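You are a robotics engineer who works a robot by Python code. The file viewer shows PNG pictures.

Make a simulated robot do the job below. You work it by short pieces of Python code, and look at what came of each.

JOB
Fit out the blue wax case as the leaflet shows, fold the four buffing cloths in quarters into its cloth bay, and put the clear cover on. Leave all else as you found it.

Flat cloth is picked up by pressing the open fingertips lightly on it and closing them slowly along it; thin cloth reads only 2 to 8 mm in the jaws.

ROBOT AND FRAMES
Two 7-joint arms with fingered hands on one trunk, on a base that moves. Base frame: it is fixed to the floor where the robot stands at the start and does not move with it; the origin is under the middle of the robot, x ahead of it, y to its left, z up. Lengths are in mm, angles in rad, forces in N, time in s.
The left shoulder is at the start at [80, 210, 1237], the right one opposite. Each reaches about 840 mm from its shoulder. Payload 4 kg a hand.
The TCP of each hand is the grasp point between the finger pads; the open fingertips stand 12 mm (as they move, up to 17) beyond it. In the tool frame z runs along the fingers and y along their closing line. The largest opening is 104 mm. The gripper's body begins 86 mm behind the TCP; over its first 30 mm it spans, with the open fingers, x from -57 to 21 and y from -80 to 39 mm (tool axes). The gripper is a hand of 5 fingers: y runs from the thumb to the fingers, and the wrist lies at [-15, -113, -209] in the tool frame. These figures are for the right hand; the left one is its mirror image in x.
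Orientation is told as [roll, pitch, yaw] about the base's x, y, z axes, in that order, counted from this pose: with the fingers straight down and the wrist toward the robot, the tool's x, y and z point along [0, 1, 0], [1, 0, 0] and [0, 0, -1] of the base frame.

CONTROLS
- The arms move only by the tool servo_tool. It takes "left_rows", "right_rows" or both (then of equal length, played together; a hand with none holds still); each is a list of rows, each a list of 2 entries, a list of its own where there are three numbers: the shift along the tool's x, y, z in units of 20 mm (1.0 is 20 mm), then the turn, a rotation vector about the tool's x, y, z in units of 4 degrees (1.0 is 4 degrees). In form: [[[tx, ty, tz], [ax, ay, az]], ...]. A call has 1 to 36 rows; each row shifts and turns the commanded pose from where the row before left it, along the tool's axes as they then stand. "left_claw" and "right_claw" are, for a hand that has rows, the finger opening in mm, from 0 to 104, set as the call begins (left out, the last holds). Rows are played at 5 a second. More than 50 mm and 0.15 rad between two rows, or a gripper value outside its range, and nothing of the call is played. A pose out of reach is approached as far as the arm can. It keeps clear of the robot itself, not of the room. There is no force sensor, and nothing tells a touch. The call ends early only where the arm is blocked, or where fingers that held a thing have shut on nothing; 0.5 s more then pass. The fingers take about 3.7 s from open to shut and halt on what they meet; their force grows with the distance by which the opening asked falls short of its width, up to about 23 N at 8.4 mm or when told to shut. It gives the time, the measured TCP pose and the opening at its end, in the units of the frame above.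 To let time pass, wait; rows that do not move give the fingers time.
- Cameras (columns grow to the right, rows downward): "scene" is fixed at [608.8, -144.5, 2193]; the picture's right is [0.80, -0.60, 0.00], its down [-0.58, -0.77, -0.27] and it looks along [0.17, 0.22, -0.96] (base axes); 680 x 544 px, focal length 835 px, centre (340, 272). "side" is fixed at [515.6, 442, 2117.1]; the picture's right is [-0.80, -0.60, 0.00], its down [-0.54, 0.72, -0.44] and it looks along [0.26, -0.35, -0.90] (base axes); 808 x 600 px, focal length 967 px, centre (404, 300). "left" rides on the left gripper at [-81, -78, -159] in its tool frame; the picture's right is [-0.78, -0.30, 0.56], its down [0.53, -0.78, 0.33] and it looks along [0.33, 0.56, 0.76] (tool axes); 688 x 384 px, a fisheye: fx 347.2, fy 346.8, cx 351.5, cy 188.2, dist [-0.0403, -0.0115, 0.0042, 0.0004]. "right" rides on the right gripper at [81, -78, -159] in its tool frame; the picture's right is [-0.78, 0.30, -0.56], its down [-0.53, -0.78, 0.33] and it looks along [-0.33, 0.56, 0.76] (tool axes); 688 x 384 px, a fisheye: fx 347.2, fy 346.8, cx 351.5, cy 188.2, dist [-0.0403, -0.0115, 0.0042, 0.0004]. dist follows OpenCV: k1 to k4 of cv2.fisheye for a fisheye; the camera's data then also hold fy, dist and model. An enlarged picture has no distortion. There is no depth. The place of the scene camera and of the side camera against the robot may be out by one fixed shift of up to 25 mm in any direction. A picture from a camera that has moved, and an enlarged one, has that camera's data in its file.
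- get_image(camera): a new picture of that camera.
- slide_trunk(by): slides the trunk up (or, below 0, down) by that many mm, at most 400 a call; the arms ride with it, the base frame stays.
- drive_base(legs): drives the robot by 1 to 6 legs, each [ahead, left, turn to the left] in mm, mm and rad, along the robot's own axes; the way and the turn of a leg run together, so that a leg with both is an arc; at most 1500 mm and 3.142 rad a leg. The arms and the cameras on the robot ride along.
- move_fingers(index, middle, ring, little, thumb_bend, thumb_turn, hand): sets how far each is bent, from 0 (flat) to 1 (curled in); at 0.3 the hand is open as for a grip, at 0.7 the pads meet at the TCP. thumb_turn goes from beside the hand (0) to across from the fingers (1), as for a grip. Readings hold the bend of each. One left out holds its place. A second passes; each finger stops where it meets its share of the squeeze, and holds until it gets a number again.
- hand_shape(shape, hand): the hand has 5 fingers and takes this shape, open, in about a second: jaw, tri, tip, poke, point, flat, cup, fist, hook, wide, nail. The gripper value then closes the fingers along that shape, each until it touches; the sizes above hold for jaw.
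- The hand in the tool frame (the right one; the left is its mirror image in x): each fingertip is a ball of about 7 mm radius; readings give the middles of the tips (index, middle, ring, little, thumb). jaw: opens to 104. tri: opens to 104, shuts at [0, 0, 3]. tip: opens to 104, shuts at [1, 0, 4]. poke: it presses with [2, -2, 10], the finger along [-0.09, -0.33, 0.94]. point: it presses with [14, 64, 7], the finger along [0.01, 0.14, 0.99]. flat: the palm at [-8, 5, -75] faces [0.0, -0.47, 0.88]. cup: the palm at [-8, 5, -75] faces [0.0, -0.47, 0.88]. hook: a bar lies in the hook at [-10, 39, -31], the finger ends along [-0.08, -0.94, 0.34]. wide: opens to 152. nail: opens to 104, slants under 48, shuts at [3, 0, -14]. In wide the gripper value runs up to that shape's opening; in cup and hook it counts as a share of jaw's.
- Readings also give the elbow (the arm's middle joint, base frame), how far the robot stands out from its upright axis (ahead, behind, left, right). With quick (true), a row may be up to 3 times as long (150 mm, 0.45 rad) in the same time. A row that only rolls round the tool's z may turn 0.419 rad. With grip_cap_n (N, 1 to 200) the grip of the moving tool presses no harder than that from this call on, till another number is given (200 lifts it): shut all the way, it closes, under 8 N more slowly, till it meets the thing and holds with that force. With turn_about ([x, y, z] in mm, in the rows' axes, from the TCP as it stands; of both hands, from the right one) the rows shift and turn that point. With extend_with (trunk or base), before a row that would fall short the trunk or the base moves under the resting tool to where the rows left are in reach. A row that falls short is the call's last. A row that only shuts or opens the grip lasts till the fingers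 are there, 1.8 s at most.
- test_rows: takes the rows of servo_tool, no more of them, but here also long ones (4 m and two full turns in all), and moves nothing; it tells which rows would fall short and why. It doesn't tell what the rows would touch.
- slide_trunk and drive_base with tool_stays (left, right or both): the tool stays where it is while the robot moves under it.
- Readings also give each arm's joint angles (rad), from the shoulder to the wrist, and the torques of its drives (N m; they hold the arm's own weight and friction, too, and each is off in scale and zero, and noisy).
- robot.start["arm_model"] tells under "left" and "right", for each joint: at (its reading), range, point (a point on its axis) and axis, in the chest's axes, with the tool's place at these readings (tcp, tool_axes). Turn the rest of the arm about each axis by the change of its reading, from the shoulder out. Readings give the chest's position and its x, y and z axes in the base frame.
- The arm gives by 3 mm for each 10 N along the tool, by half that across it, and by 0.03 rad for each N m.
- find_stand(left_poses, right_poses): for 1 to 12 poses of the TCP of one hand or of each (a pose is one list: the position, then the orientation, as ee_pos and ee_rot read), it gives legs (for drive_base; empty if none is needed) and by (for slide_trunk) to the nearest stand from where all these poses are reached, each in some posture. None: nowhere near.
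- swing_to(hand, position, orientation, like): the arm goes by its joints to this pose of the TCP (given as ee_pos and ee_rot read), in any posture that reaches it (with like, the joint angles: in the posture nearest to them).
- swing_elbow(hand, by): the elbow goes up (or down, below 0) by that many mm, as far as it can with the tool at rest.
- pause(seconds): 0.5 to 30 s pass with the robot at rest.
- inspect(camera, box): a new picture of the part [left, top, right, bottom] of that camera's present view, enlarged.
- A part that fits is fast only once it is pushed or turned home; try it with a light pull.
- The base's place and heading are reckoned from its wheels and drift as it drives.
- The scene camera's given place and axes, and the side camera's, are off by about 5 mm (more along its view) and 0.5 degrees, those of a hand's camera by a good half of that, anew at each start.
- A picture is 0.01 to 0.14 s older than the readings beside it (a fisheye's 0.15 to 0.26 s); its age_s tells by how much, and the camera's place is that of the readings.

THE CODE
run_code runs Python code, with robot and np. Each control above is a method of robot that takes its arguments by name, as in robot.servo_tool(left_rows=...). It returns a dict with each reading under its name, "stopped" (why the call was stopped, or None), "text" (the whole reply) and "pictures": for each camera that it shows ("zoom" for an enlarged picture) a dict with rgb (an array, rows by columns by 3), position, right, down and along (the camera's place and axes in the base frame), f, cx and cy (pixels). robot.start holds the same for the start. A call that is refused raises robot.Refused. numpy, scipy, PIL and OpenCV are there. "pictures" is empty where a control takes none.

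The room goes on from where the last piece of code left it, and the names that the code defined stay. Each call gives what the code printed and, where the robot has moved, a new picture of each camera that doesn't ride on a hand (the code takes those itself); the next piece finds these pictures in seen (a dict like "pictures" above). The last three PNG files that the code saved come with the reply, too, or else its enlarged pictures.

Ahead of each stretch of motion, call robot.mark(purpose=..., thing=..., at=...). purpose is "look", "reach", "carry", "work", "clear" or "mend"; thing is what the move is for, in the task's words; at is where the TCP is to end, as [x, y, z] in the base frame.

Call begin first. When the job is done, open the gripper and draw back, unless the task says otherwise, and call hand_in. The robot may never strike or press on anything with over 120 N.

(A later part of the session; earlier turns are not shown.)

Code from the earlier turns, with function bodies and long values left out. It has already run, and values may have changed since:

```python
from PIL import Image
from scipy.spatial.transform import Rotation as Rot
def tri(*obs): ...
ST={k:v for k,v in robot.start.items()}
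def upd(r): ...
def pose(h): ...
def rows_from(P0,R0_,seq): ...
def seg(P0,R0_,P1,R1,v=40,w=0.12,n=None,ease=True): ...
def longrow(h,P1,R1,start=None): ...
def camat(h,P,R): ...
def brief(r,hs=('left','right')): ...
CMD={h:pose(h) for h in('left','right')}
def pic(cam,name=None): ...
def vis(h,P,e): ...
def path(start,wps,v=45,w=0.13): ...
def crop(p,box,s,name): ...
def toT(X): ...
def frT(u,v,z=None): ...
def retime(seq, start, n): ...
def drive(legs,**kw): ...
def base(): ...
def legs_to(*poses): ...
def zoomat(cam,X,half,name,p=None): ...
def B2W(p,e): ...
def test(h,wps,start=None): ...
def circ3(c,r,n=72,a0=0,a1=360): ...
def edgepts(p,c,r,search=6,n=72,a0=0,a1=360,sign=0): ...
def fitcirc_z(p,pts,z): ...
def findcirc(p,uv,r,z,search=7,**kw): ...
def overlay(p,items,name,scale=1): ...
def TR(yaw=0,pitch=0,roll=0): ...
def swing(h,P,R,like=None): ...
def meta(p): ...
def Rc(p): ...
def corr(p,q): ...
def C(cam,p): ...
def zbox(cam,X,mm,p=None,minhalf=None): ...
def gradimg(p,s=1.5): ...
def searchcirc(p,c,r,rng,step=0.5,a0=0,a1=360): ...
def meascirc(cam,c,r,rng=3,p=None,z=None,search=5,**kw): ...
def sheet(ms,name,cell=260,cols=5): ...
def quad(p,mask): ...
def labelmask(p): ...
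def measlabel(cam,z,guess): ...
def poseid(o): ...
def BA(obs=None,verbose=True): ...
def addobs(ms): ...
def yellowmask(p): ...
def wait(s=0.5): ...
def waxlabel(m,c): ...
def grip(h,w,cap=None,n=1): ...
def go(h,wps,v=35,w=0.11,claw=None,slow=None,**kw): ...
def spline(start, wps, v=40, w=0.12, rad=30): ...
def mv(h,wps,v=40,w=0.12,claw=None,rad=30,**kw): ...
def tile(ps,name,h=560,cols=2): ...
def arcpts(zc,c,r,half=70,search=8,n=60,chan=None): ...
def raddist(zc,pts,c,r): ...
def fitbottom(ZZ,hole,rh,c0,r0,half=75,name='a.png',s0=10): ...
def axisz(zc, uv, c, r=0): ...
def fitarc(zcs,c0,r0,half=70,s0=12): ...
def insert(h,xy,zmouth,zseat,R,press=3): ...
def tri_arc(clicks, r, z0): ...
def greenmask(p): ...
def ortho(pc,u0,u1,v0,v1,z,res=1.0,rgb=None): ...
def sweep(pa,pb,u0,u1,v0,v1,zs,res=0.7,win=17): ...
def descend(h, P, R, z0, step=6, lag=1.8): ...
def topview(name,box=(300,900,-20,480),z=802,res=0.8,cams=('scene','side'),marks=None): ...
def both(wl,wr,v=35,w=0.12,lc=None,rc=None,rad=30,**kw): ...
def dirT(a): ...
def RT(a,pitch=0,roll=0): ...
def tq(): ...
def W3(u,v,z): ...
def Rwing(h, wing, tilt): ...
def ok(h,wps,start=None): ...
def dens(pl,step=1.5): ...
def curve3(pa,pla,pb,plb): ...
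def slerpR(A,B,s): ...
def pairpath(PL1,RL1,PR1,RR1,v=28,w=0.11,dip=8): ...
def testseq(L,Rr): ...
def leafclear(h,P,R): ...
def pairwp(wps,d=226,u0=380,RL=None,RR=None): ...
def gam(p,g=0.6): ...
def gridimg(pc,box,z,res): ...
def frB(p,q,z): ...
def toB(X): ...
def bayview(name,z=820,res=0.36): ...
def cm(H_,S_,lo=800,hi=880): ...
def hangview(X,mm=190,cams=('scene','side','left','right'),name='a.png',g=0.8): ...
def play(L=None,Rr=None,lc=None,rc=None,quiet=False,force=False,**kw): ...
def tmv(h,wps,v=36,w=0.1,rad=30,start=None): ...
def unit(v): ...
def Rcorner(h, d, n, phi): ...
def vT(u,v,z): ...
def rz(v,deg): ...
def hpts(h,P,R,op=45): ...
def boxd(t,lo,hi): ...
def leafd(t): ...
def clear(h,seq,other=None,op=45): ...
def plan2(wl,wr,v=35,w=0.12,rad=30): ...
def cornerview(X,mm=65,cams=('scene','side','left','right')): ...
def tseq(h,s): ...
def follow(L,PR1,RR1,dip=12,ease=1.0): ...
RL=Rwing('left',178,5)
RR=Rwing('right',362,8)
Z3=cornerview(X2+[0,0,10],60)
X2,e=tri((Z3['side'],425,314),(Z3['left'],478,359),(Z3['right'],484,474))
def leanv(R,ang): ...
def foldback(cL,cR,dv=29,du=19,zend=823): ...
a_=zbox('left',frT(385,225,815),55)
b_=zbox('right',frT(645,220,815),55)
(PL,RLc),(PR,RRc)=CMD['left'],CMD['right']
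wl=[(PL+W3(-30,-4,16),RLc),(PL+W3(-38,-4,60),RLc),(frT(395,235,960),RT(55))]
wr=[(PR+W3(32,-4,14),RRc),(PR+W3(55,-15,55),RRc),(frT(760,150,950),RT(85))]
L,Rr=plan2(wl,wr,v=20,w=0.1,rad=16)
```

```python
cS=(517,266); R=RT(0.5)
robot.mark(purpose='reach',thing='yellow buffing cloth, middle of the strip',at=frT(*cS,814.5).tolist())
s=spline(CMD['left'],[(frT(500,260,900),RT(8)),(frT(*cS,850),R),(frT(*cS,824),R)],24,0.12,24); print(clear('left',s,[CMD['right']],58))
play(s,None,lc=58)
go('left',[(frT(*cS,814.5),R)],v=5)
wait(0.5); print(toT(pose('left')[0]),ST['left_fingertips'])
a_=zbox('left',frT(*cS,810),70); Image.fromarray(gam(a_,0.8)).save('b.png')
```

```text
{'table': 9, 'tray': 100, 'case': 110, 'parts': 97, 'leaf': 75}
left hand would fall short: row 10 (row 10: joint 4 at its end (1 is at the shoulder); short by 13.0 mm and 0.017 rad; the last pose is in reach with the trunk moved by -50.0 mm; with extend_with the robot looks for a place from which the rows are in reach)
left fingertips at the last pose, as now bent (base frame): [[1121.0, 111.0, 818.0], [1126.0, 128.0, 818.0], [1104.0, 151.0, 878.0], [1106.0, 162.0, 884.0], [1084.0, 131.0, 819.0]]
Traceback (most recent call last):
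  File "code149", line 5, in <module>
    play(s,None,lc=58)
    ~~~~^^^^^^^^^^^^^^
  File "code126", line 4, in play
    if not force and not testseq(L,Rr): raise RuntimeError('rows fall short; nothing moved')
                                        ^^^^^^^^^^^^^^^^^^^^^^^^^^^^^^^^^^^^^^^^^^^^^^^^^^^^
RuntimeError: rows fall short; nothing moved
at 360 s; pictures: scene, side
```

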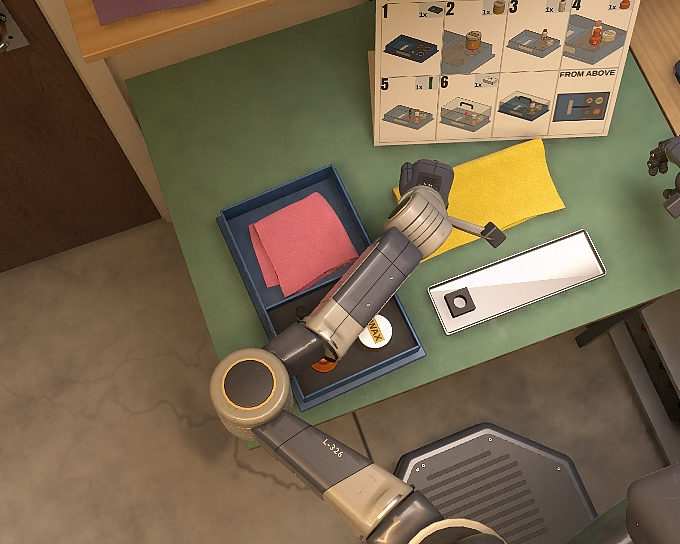

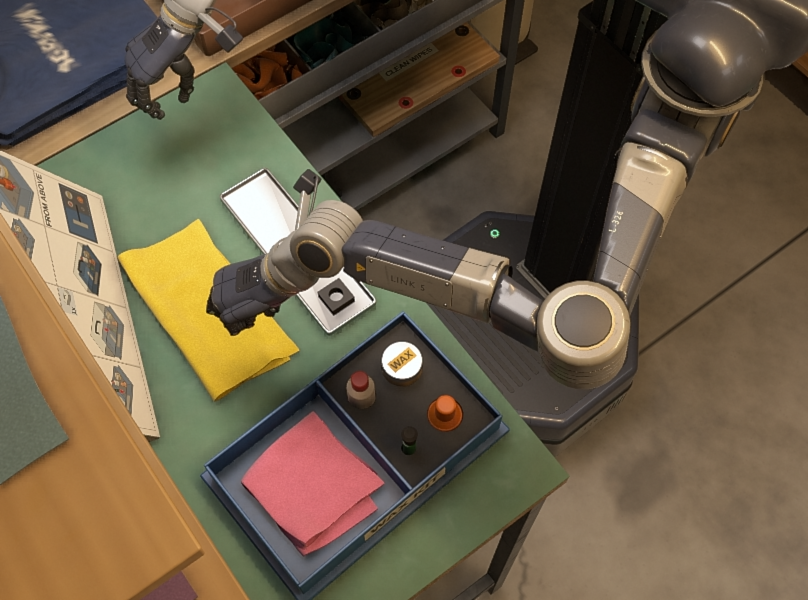

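```python
R=leanv(RT(0.5),np.radians(8))
s=spline(CMD['left'],[(frT(500,260,900),leanv(RT(8),0.14)),(frT(*cS,850),R),(frT(*cS,824),R)],24,0.12,24)
print(tseq('left',s+[(frT(*cS,812),R)]))
play(s,None,lc=58)
go('left',[(frT(*cS,815),R)],v=5)
wait(0.5); P_,Rm=pose('left'); print(toT(P_),[toT(P_+Rm@np.array(f)).round(1) for f in ST['left_fingertips']])
a_=zbox('left',frT(*cS,810),70); Image.fromarray(gam(a_,0.8)).save('b.png')
```

```text
ok
t 363.4 stopped: None
  left [1104.4  125.4  821.7] [0.141, 0.0, -0.279] grip 56.5
t 364.3 stopped: None
  left [1104.8  125.1  815.6] [0.141, -0.005, -0.279] grip 56.3
[518.68 266.24 816.1 ] [array([553. , 258.8, 810.6]), array([555.3, 275.9, 814.4]), array([511.7, 282.6, 874.8]), array([509.8, 292.1, 883.1]), array([481.3, 266.7, 812.9])]
at 365 s; pictures: scene, side, b.png
```

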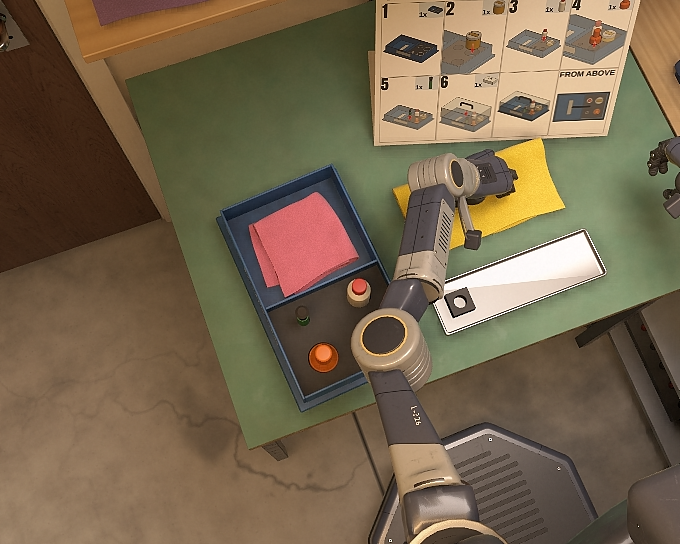

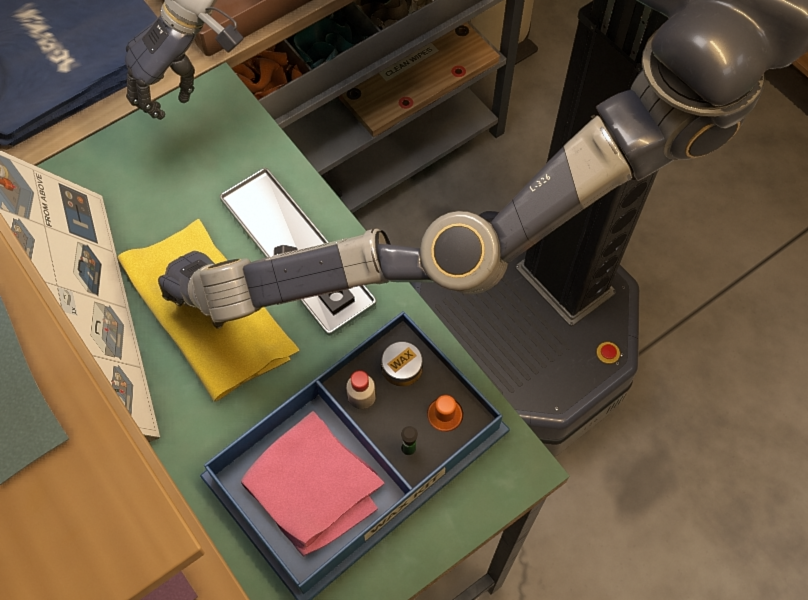

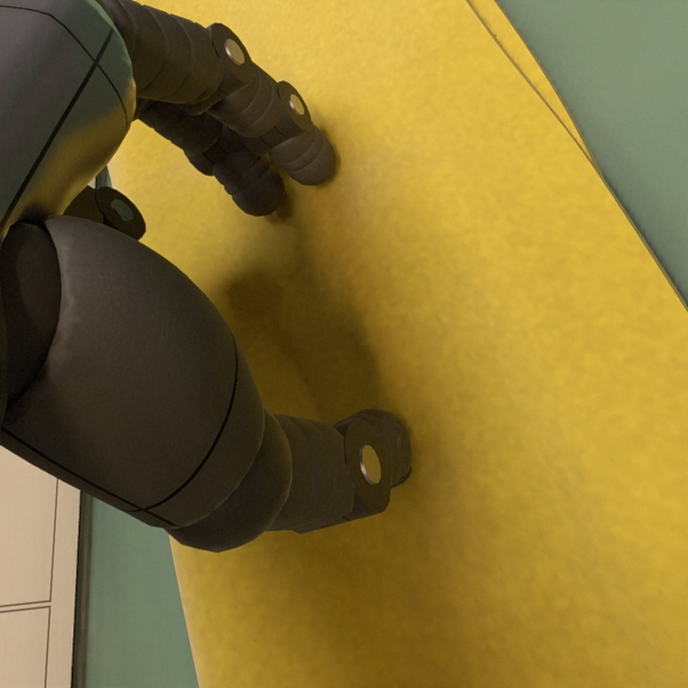

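```python
robot.mark(purpose='work',thing='fold the yellow buffing cloth in quarters',at=frT(*cS,985).tolist())
grip('left',0,cap=10,n=9)
wait(0.5)
a_=zbox('left',frT(*cS,815),90); Image.fromarray(gam(a_,0.8)).save('b.png')
TVw=topview('t.png',box=(300,720,90,400),z=808,res=0.6)
```

```text
t 369.3 None grip 10.4 [[-7.8, 27.5, 3.8], [7.6, 2.0, 4.9], [25.1, -4.2, -66.6], [37.2, -4.6, -70.1], [0.7, -10.6, 2.1]]
at 370 s; pictures: scene, side, b.png, t.png
```

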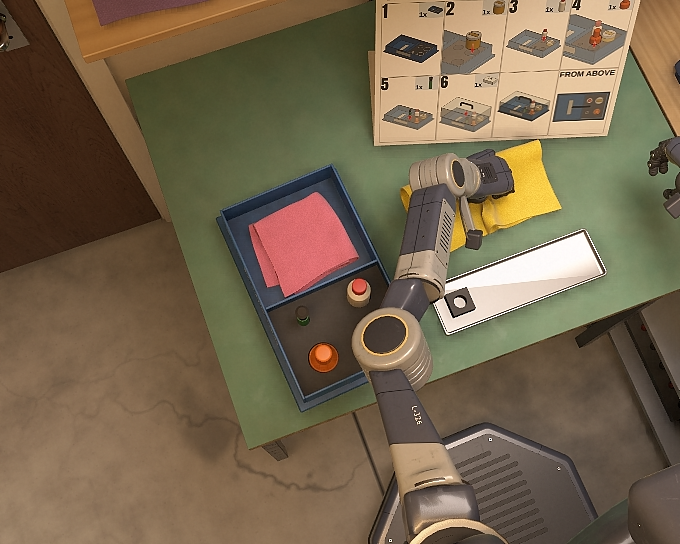

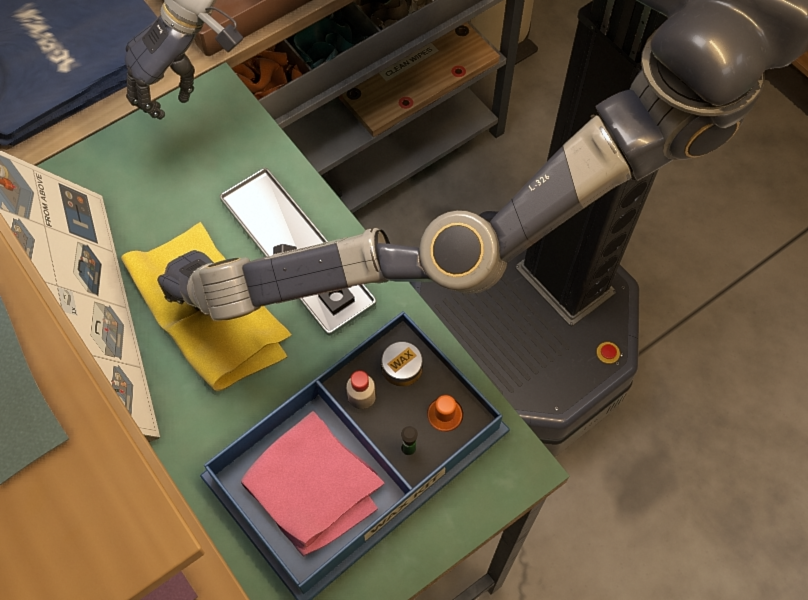

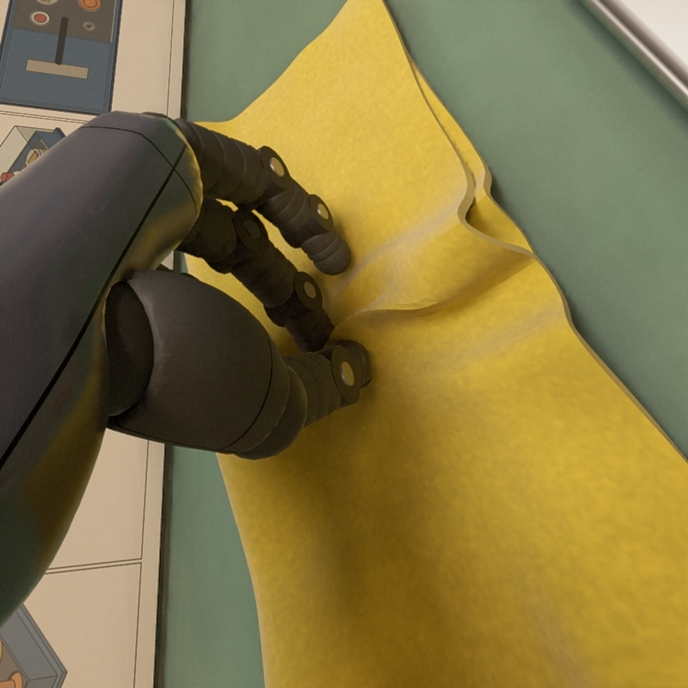

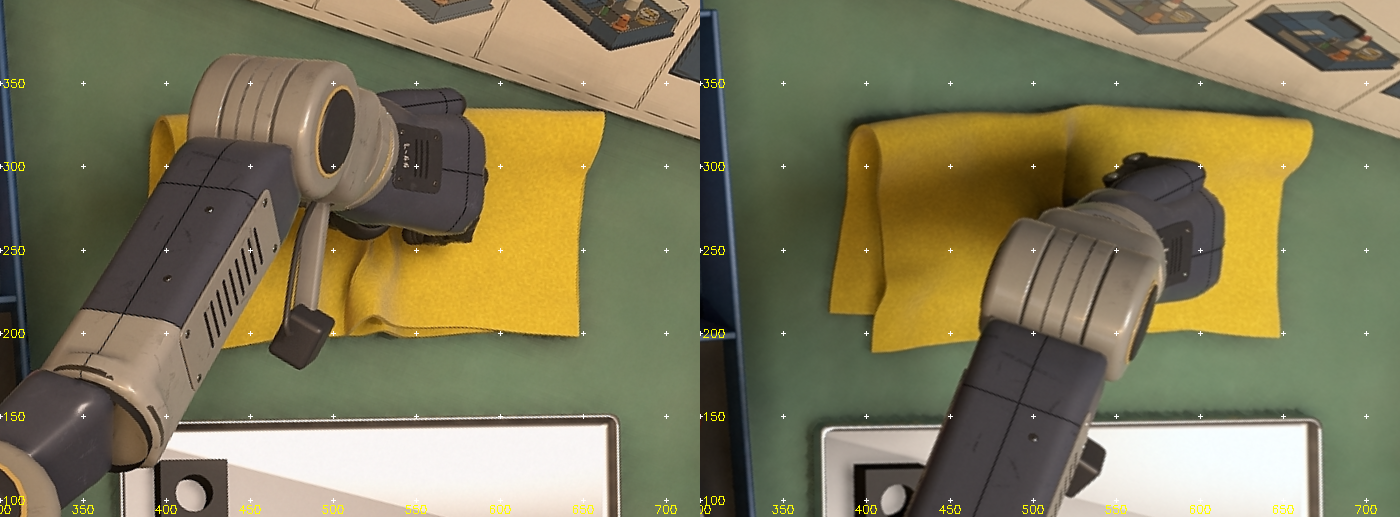

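```python
robot.mark(purpose='mend',thing='yellow buffing cloth: pinch both layers anew',at=frT(*cS,815).tolist())
grip('left',60,cap=23,n=8)
wait(0.5)
a_=zbox('left',frT(*cS,815),90); Image.fromarray(gam(a_,0.8)).save('b.png')
TVw=topview('t.png',box=(300,720,90,400),z=808,res=0.6)
print(ST['chest position'],ST['trunk travel left (down, up)'],pic('scene')['position'])
```

```text
t 372.5 None grip 26.1 [[-9.5, 17.0, 3.6], [9.5, 22.4, 3.6], [24.6, -6.6, -58.9], [36.5, -7.7, -63.7], [-0.3, -19.7, 3.3]]
[826.2, -409.9, 1236.3] [-612.0, 228.0] [ 608.7 -144.5 2193. ]
at 373 s; pictures: scene, side, b.png, t.png
```

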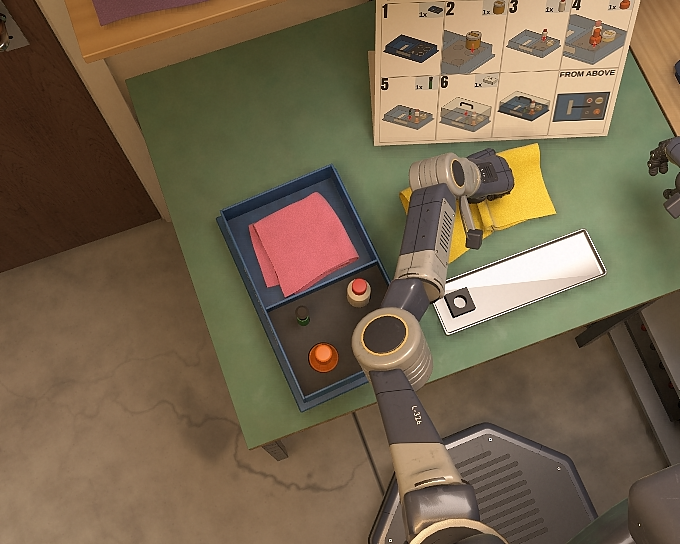

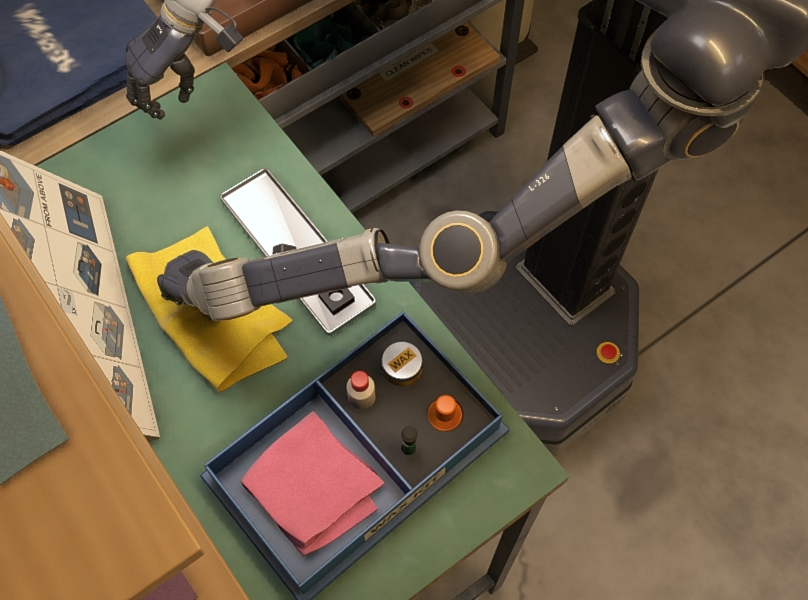

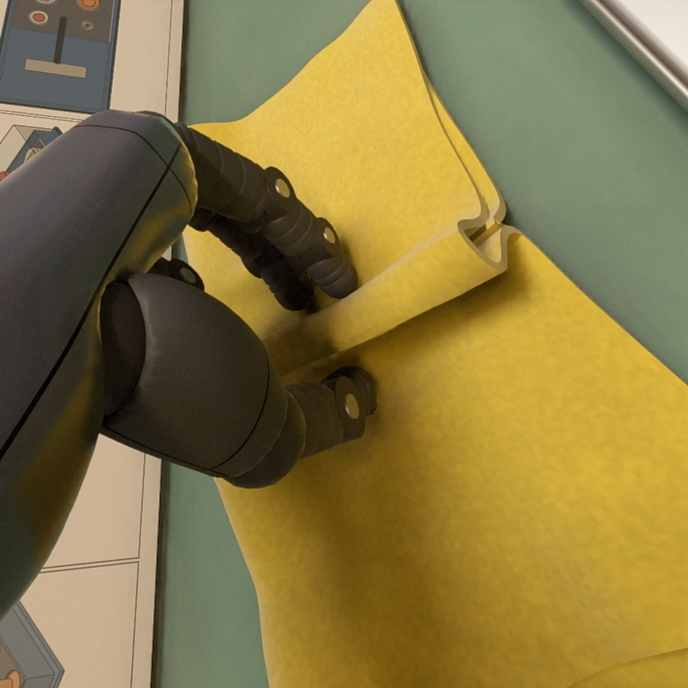

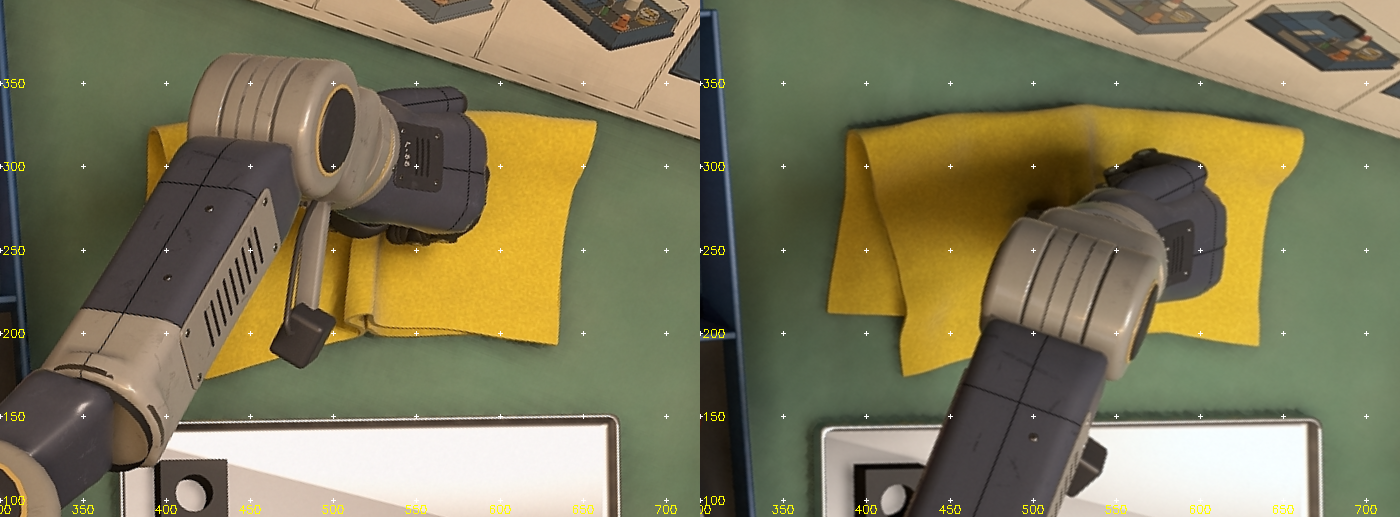

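```python
print(ST['left_grip_width'],ST['left_fingertips'],toT(pose('left')[0]))
R2=leanv(RT(0.5),np.radians(5.5))
s=[(frT(*cS,816),leanv(RT(0.5),np.radians(7))),(frT(*cS,816.5),R2)]+[(frT(*cS,816.5),R2)]*6
print(tseq('left',s))
r=play(s,None,lc=70)
wait(0.5); P_,Rm=pose('left'); print(toT(P_),ST['left_grip_width'],[toT(P_+Rm@np.array(f)).round(1) for f in ST['left_fingertips']])
a_=zbox('left',frT(*cS,815),90); Image.fromarray(gam(a_,0.8)).save('b.png')
TVw=topview('t.png',box=(300,720,90,400),z=808,res=0.6)
```

```text
24.7 [[-8.9, 16.6, 5.3], [8.7, 21.8, 4.1], [24.1, -7.0, -56.9], [35.8, -7.8, -63.0], [0.1, -21.0, 3.3]] [520.64 267.03 816.6 ]
ok
t 375.1 stopped: None
  left [1106.4  125.3  816. ] [0.099, -0.002, -0.276] grip 55.1
[520.13 266.99 816.1 ] 55.3 [array([557.6, 258.7, 811. ]), array([555.1, 277. , 814.4]), array([512.8, 285.9, 876.3]), array([511.4, 296. , 883.2]), array([486.7, 266.5, 813.2])]
at 376 s; pictures: scene, side, b.png, t.png
```

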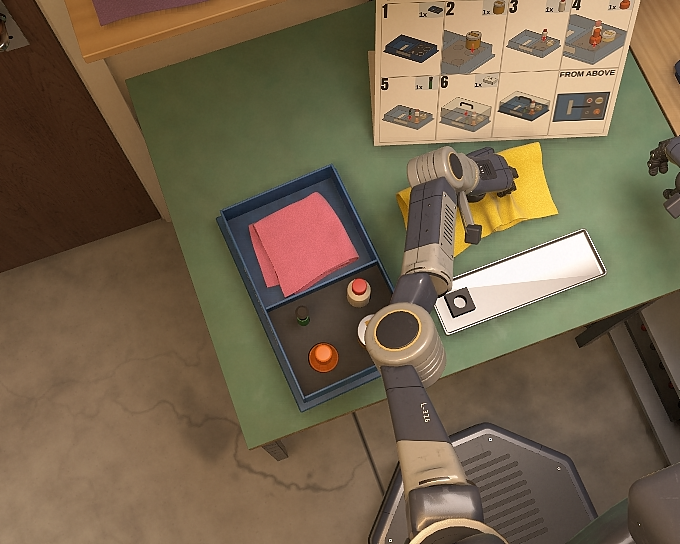

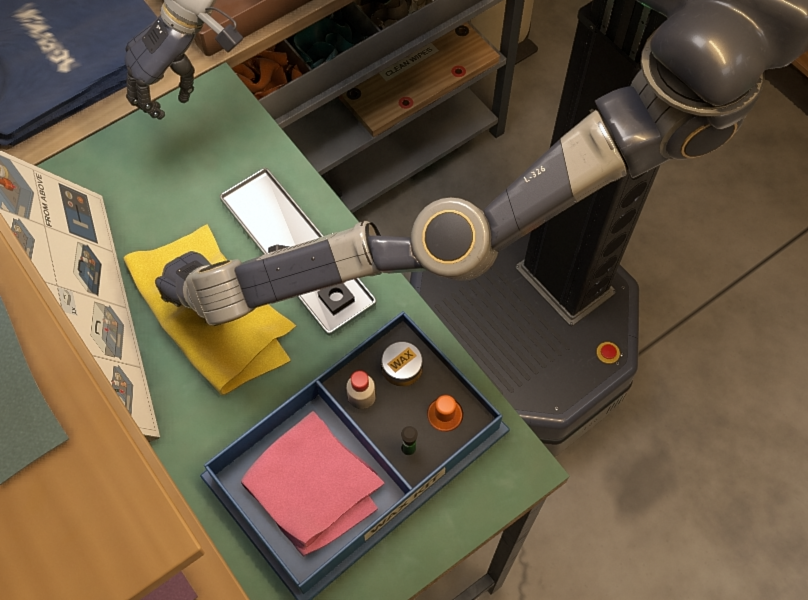

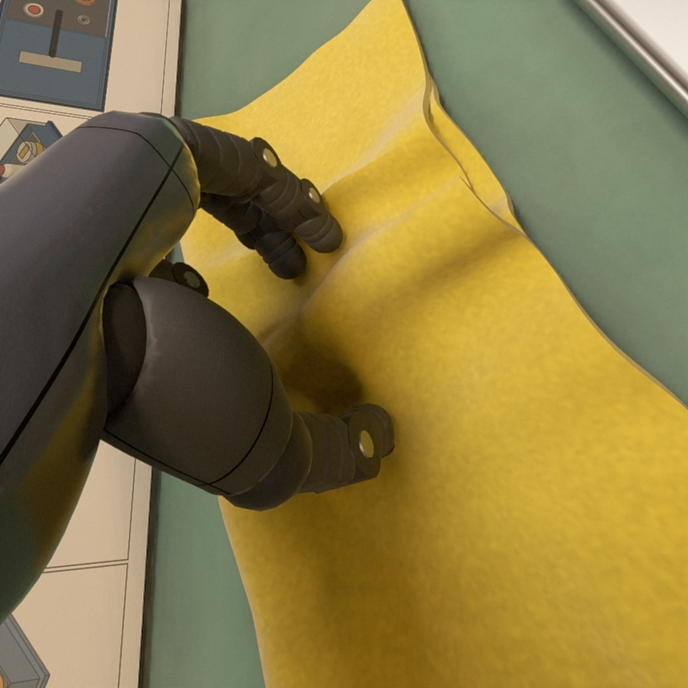

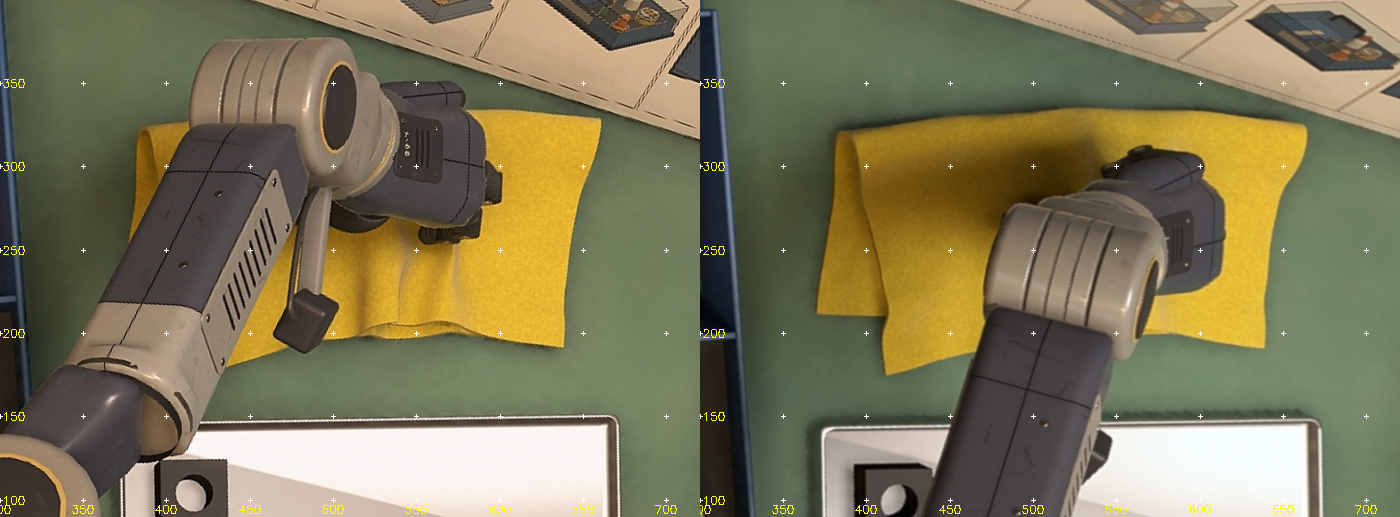

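```python
robot.mark(purpose='mend',thing='yellow buffing cloth: smooth the strip',at=frT(400,230,818).tolist())
RLs=RT(50); RRs=RT(115)
wl=[(frT(515,264,850),leanv(RT(5),0.1)),(frT(460,222,850),RLs),(frT(455,220,828),RLs)]
wr=[(frT(640,212,880),RRs),(frT(620,222,845),RRs),(frT(620,222,828),RRs)]
L,Rr=plan2(wl,wr,v=22,w=0.1,rad=20)
play(L,Rr,lc=14,rc=14)
print(toT(pose('left')[0]),toT(pose('right')[0]))
T0={h:np.array(ST[h+'_joint torques']) for h in('left','right')}
play(seg(*CMD['left'],frT(455,220,819),RLs,n=3),seg(*CMD['right'],frT(620,222,816),RRs,n=3))
wait(0.5)
for h in('left','right'):
    P_,Rm=pose(h); print(toT(P_),ST[h+'_grip_width'],[toT(P_+Rm@np.array(f)).round(1) for f in np.array(ST[h+'_fingertips'])[[0,1,4]]],np.array(ST[h+'_joint torques'])-T0[h])
TVw=topview('t.png',box=(300,720,90,400),z=808,res=0.6)
a_=zbox('left',frT(455,220,810),70); b_=zbox('right',frT(620,222,810),70)
Image.fromarray(np.hstack([gam(a_,0.8),gam(b_,0.8)])).save('b.png')
```

```text
12 rows True L {'table': 11, 'tray': 36, 'case': 93, 'parts': 87, 'leaf': 84, 'hand': 59} R {'table': 13, 'tray': 34, 'leaf': 84}
t: 377.0
left_ee_pos: [1085.0, 117.4, 848.1]
left_ee_rot: [0.077, -0.009, 0.002]
left_grip_width: 14.2
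left_shape: tri
left_bend: [0.69, 0.68, 0.96, 0.97, 0.78, 1.0]
left_fingertips: [[-7.6, 10.6, 2.7], [9.0, 11.9, 2.1], [25.7, -7.0, -56.5], [35.9, -8.0, -63.9], [0.0, -3.9, -0.1]]
left_joint angles: [-0.028, 1.197, -1.541, 0.761, 1.642, -0.731, -0.709]
left_joint torques: [-0.3, 16.56, 4.42, 2.33, 0.51, 0.55, 0.09]
left_elbow: [701.0, -7.0, 1126.0]
right_ee_pos: [1262.3, -13.9, 916.9]
right_ee_rot: [-0.002, 0.0, 1.431]
right_grip_width: 14.0
right_shape: tri
right_bend: [0.7, 0.7, 0.97, 0.98, 
t 377.0 stopped: stopped in row 5 (left hand): the held thing left the tool; the commanded pose is now the measured one
  left [1085.   117.4  848.1] [0.077, -0.009, 0.002] grip 14.2
  right [1262.3  -13.9  916.9] [-0.002, 0.0, 1.431] grip 14.0
OFF TARGET left t: 377.0
left_ee_pos: [1085.0, 117.4, 848.1]
left_ee_rot: [0.077, -0.009, 0.002]
left_grip_width: 14.2
left_shape: tri
left_bend: [0.69, 0.68, 0.96, 0.97, 0.78, 1.0]
left_fingertips: [[-7.6, 10.6, 2.7], [9.0, 11.9, 2.1], [25.7, -7.0, -56.5], [35.9, -8.0, -63.9], [0.0, -3.9, -0.1]]
left_joint angles: [-0.028, 1.197, -1.541, 0.761, 1.642, -0.731, -0.709]
left_joint torques: [-0.3, 16.56, 4.42, 2.33, 0.51, 0.55, 0.09]
left_elbow: [701.0, -7.0, 1126.0]
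right_ee_pos: [1262.3, -13.9, 916.9]
right_ee_r
OFF TARGET right t: 377.0
left_ee_pos: [1085.0, 117.4, 848.1]
left_ee_rot: [0.077, -0.009, 0.002]
left_grip_width: 14.2
left_shape: tri
left_bend: [0.69, 0.68, 0.96, 0.97, 0.78, 1.0]
left_fingertips: [[-7.6, 10.6, 2.7], [9.0, 11.9, 2.1], [25.7, -7.0, -56.5], [35.9, -8.0, -63.9], [0.0, -3.9, -0.1]]
left_joint angles: [-0.028, 1.197, -1.541, 0.761, 1.642, -0.731, -0.709]
left_joint torques: [-0.3, 16.56, 4.42, 2.33, 0.51, 0.55, 0.09]
left_elbow: [701.0, -7.0, 1126.0]
right_ee_pos: [1262.3, -13.9, 916.9]
right_ee_r
[501.75 253.38 848.1 ] [709.15 178.15 916.9 ]
Traceback (most recent call last):
  File "code154", line 10, in <module>
    play(seg(*CMD['left'],frT(455,220,819),RLs,n=3),seg(*CMD['right'],frT(620,222,816),RRs,n=3))
    ~~~~^^^^^^^^^^^^^^^^^^^^^^^^^^^^^^^^^^^^^^^^^^^^^^^^^^^^^^^^^^^^^^^^^^^^^^^^^^^^^^^^^^^^^^^^
  File "code126", line 5, in play
    r=_play0(L,Rr,lc,rc,quiet,**kw)
  File "code10", line 20, in play
    r=upd(robot.servo_tool(**a,**kw)); i+=36
          ~~~~~~~~~~~~~~~~^^^^^^^^^^
Refused: row 1 steps farther than a row can; nothing moved
at 377 s; pictures: scene, side
```

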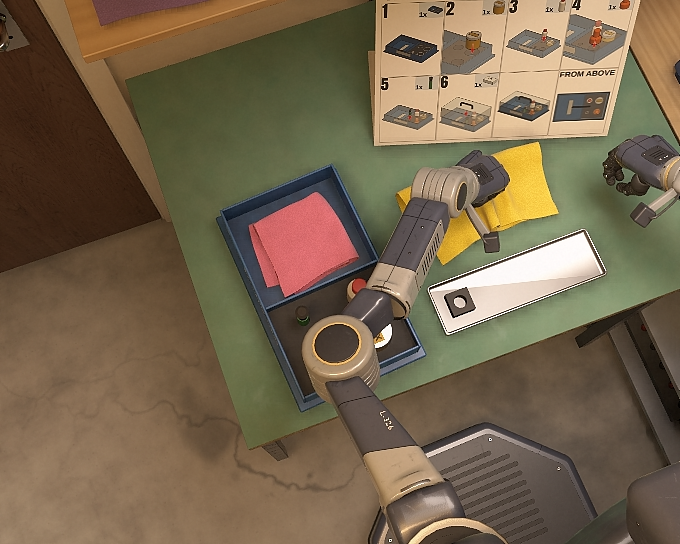

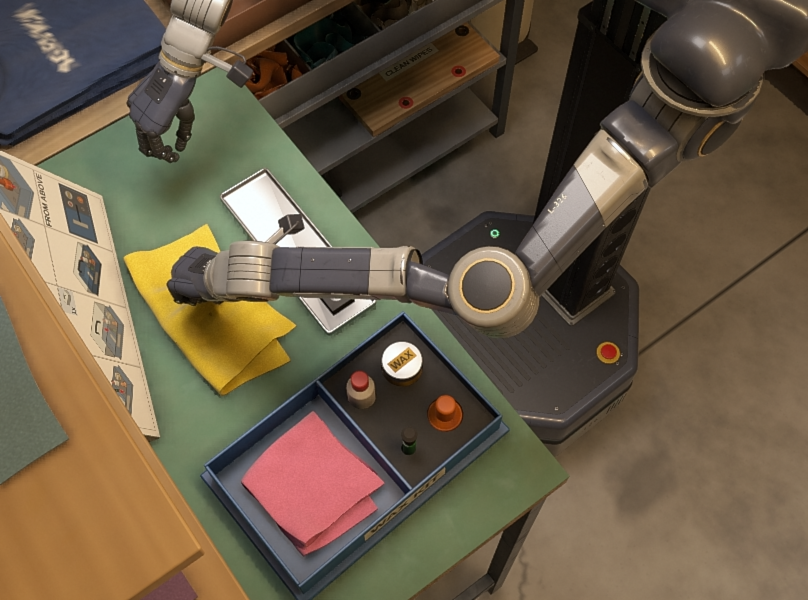

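```python
wl=[(frT(460,222,850),RLs),(frT(455,220,828),RLs)]
wr=[(frT(640,212,875),RRs),(frT(620,222,845),RRs),(frT(620,222,828),RRs)]
L,Rr=plan2(wl,wr,v=22,w=0.1,rad=20)
r=play(L,Rr,lc=14,rc=14)
assert not r['stopped']
print(toT(pose('left')[0]),toT(pose('right')[0]))
T0={h:np.array(ST[h+'_joint torques']) for h in('left','right')}
play(seg(*CMD['left'],frT(455,220,819),RLs,n=3),seg(*CMD['right'],frT(620,222,816),RRs,n=3))
wait(0.5)
def tips(h):
    P_,Rm=pose(h); print(h,toT(P_),'cmd z',round(CMD[h][0][2],1),'grip',ST[h+'_grip_width'],[toT(P_+Rm@np.array(f)).round(1).tolist() for f in np.array(ST[h+'_fingertips'])[[0,1,4]]])
for h in('left','right'): tips(h); print(np.array(ST[h+'_joint torques'])-T0[h])
TVw=topview('t.png',box=(300,720,90,400),z=808,res=0.6)
a_=zbox('left',frT(455,220,810),70); b_=zbox('right',frT(620,222,810),70)
Image.fromarray(np.hstack([gam(a_,0.8),gam(b_,0.8)])).save('b.png')
```

```text
8 rows True L {'table': 13, 'tray': 36, 'case': 93, 'parts': 87, 'leaf': 104, 'hand': 58} R {'table': 13, 'tray': 34, 'leaf': 84}
t 379.0 stopped: None
  left [1030.2   98.8  828.3] [-0.002, -0.005, 0.583] grip 14.9
  right [1189.7   54.1  827.6] [0.0, 0.004, 1.719] grip 12.8
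[454.54 219.91 828.3 ] [620.16 222.59 827.6 ]
t 380.5 stopped: None
  left [1030.6   99.1  818.6] [-0.002, -0.002, 0.581] grip 14.9
  right [1189.4   54.3  816.4] [0.0, 0.004, 1.719] grip 15.5
left [454.68 220.16 818.6 ] cmd z 819.0 grip 14.9 [[471.3, 224.6, 815.0], [456.3, 236.8, 814.9], [445.5, 209.4, 816.0]]
[-0.15  0.13  0.04  0.16  0.   -0.04  0.03]
right [619.68 222.45 816.4 ] cmd z 816.0 grip 14.6 [[606.4, 231.3, 812.8], [621.8, 238.7, 812.5], [626.6, 209.4, 814.0]]
[-0.54 -0.15 -0.16 -0.39  0.07 -0.05 -0.09]
at 381 s; pictures: scene, side, t.png, b.png
```

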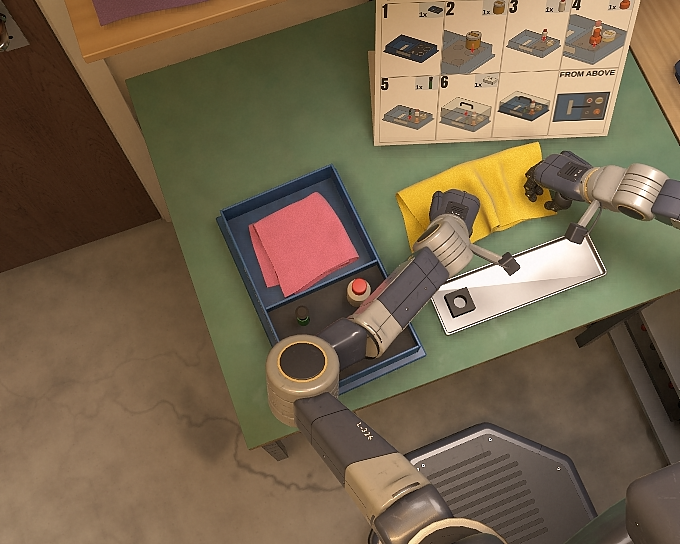

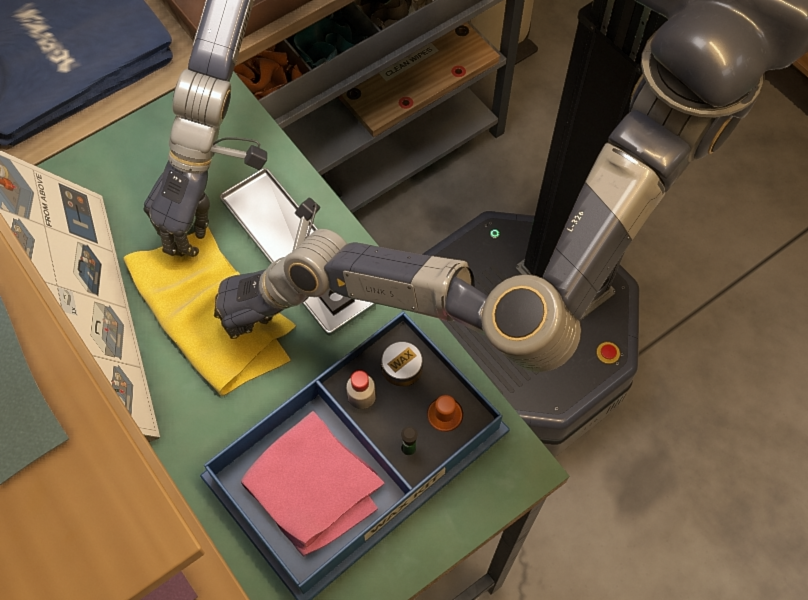

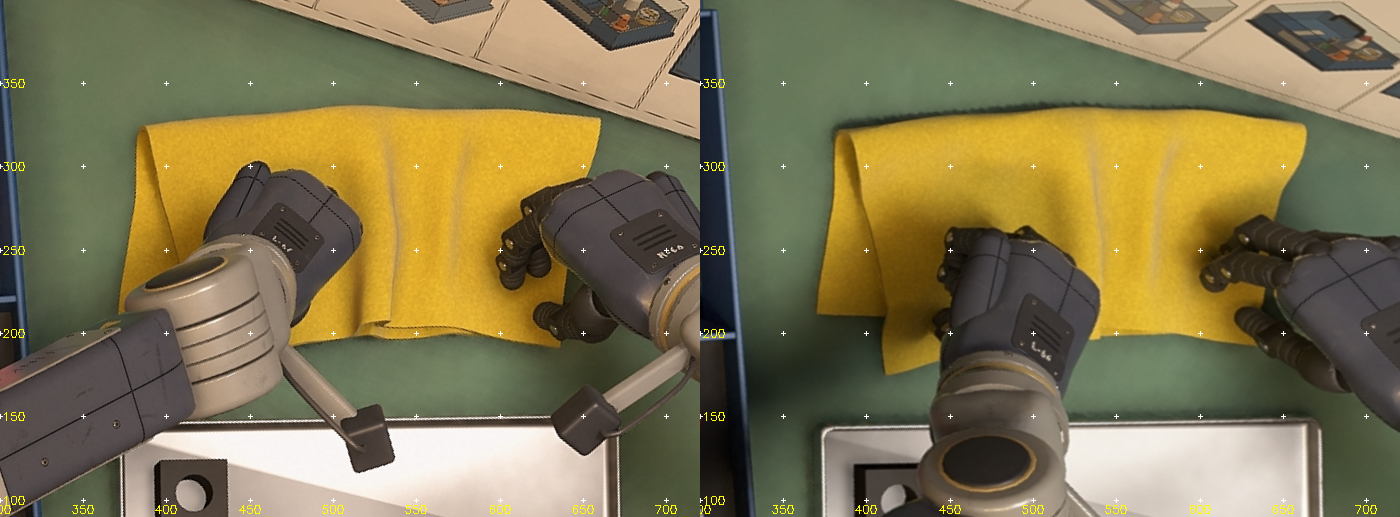

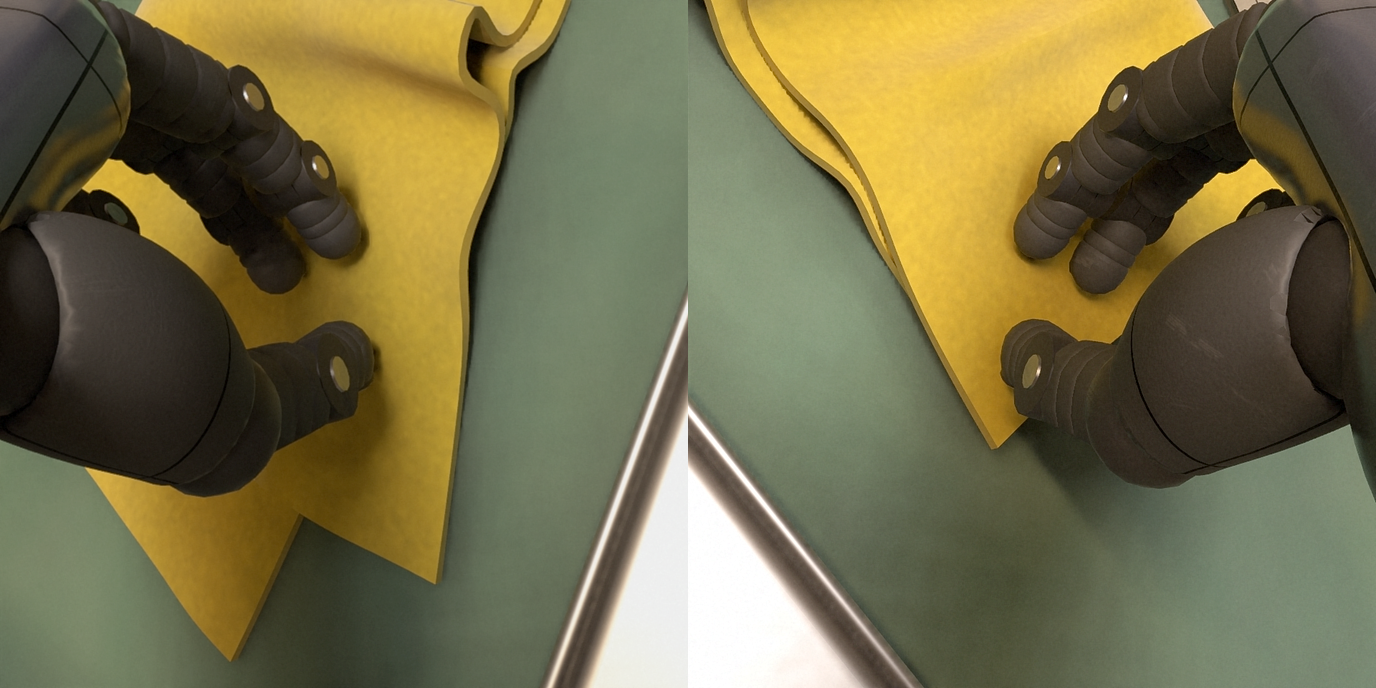

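```python
play(seg(*CMD['left'],frT(455,220,816),RLs,n=2)+seg(frT(455,220,816),RLs,frT(428,228,816),RLs,n=6),seg(*CMD['right'],frT(620,222,813.5),RRs,n=2))
wait(0.5)
for h in('left','right'): tips(h); print(np.array(ST[h+'_joint torques'])-T0[h])
TVw=topview('t.png',box=(300,720,90,400),z=808,res=0.6)
a_=zbox('left',frT(440,220,810),90); b_=zbox('right',frT(590,222,810),90)
Image.fromarray(np.hstack([gam(a_,0.8),gam(b_,0.8)])).save('b.png')
```

```text
Traceback (most recent call last):
  File "code156", line 2, in <module>
    play(seg(*CMD['left'],frT(455,220,816),RLs,n=2)+seg(frT(455,220,816),RLs,frT(428,228,816),RLs,n=6),seg(*CMD['right'],frT(620,222,813.5),RRs,n=2))
    ~~~~^^^^^^^^^^^^^^^^^^^^^^^^^^^^^^^^^^^^^^^^^^^^^^^^^^^^^^^^^^^^^^^^^^^^^^^^^^^^^^^^^^^^^^^^^^^^^^^^^^^^^^^^^^^^^^^^^^^^^^^^^^^^^^^^^^^^^^^^^^^^^
  File "code126", line 4, in play
    if not force and not testseq(L,Rr): raise RuntimeError('rows fall short; nothing moved')
                         ~~~~~~~^^^^^^
  File "code89", line 16, in testseq
    t=robot.test_rows(**a)['text']; good='short' not in t
      ~~~~~~~~~~~~~~~^^^^^
Refused: give rows for one hand, or as many for the one as for the other
at 381 s; pictures: none, as the robot has not moved
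```

```python
def testseq(L,Rr):
    n=max(len(L or []),len(Rr or [])); a={}
    for h,s in(('left',L),('right',Rr)):
        if s: a[h+'_rows']=rows_from(*CMD[h],(list(s)+[s[-1]]*(n-len(s)))[:36])
    t=robot.test_rows(**a)['text']; good='short' not in t
    if not good: print(t[:400])
    return good
play(seg(*CMD['left'],frT(455,220,816),RLs,n=2)+seg(frT(455,220,816),RLs,frT(428,228,816),RLs,n=6),seg(*CMD['right'],frT(620,222,813.5),RRs,n=2))
wait(0.5)
for h in('left','right'): tips(h); print(np.array(ST[h+'_joint torques'])-T0[h])
TVw=topview('t.png',box=(300,720,90,400),z=808,res=0.6)
a_=zbox('left',frT(440,220,810),90); b_=zbox('right',frT(590,222,810),90)
Image.fromarray(np.hstack([gam(a_,0.8),gam(b_,0.8)])).save('b.png')
```

```text
t 383.1 stopped: None
  left [1007.   114.   816.3] [-0.002, -0.004, 0.581] grip 14.4
  right [1189.2   54.3  815.6] [0.0, 0.0, 1.719] grip 15.5
left [427.81 228.02 816.3 ] cmd z 816.0 grip 14.4 [[444.5, 233.6, 813.0], [429.4, 244.7, 812.7], [417.4, 216.0, 812.6]]
[ 0.26 -0.69 -0.72 -0.23 -0.07 -0.37  0.04]
right [619.82 222.7  815.5 ] cmd z 813.5 grip 15.8 [[604.9, 232.1, 811.5], [621.9, 238.9, 811.6], [626.4, 208.6, 813.4]]
[-0.21 -1.19 -1.52 -1.39 -0.03 -0.39 -0.1 ]
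at 384 s; pictures: scene, side, t.png, b.png
```

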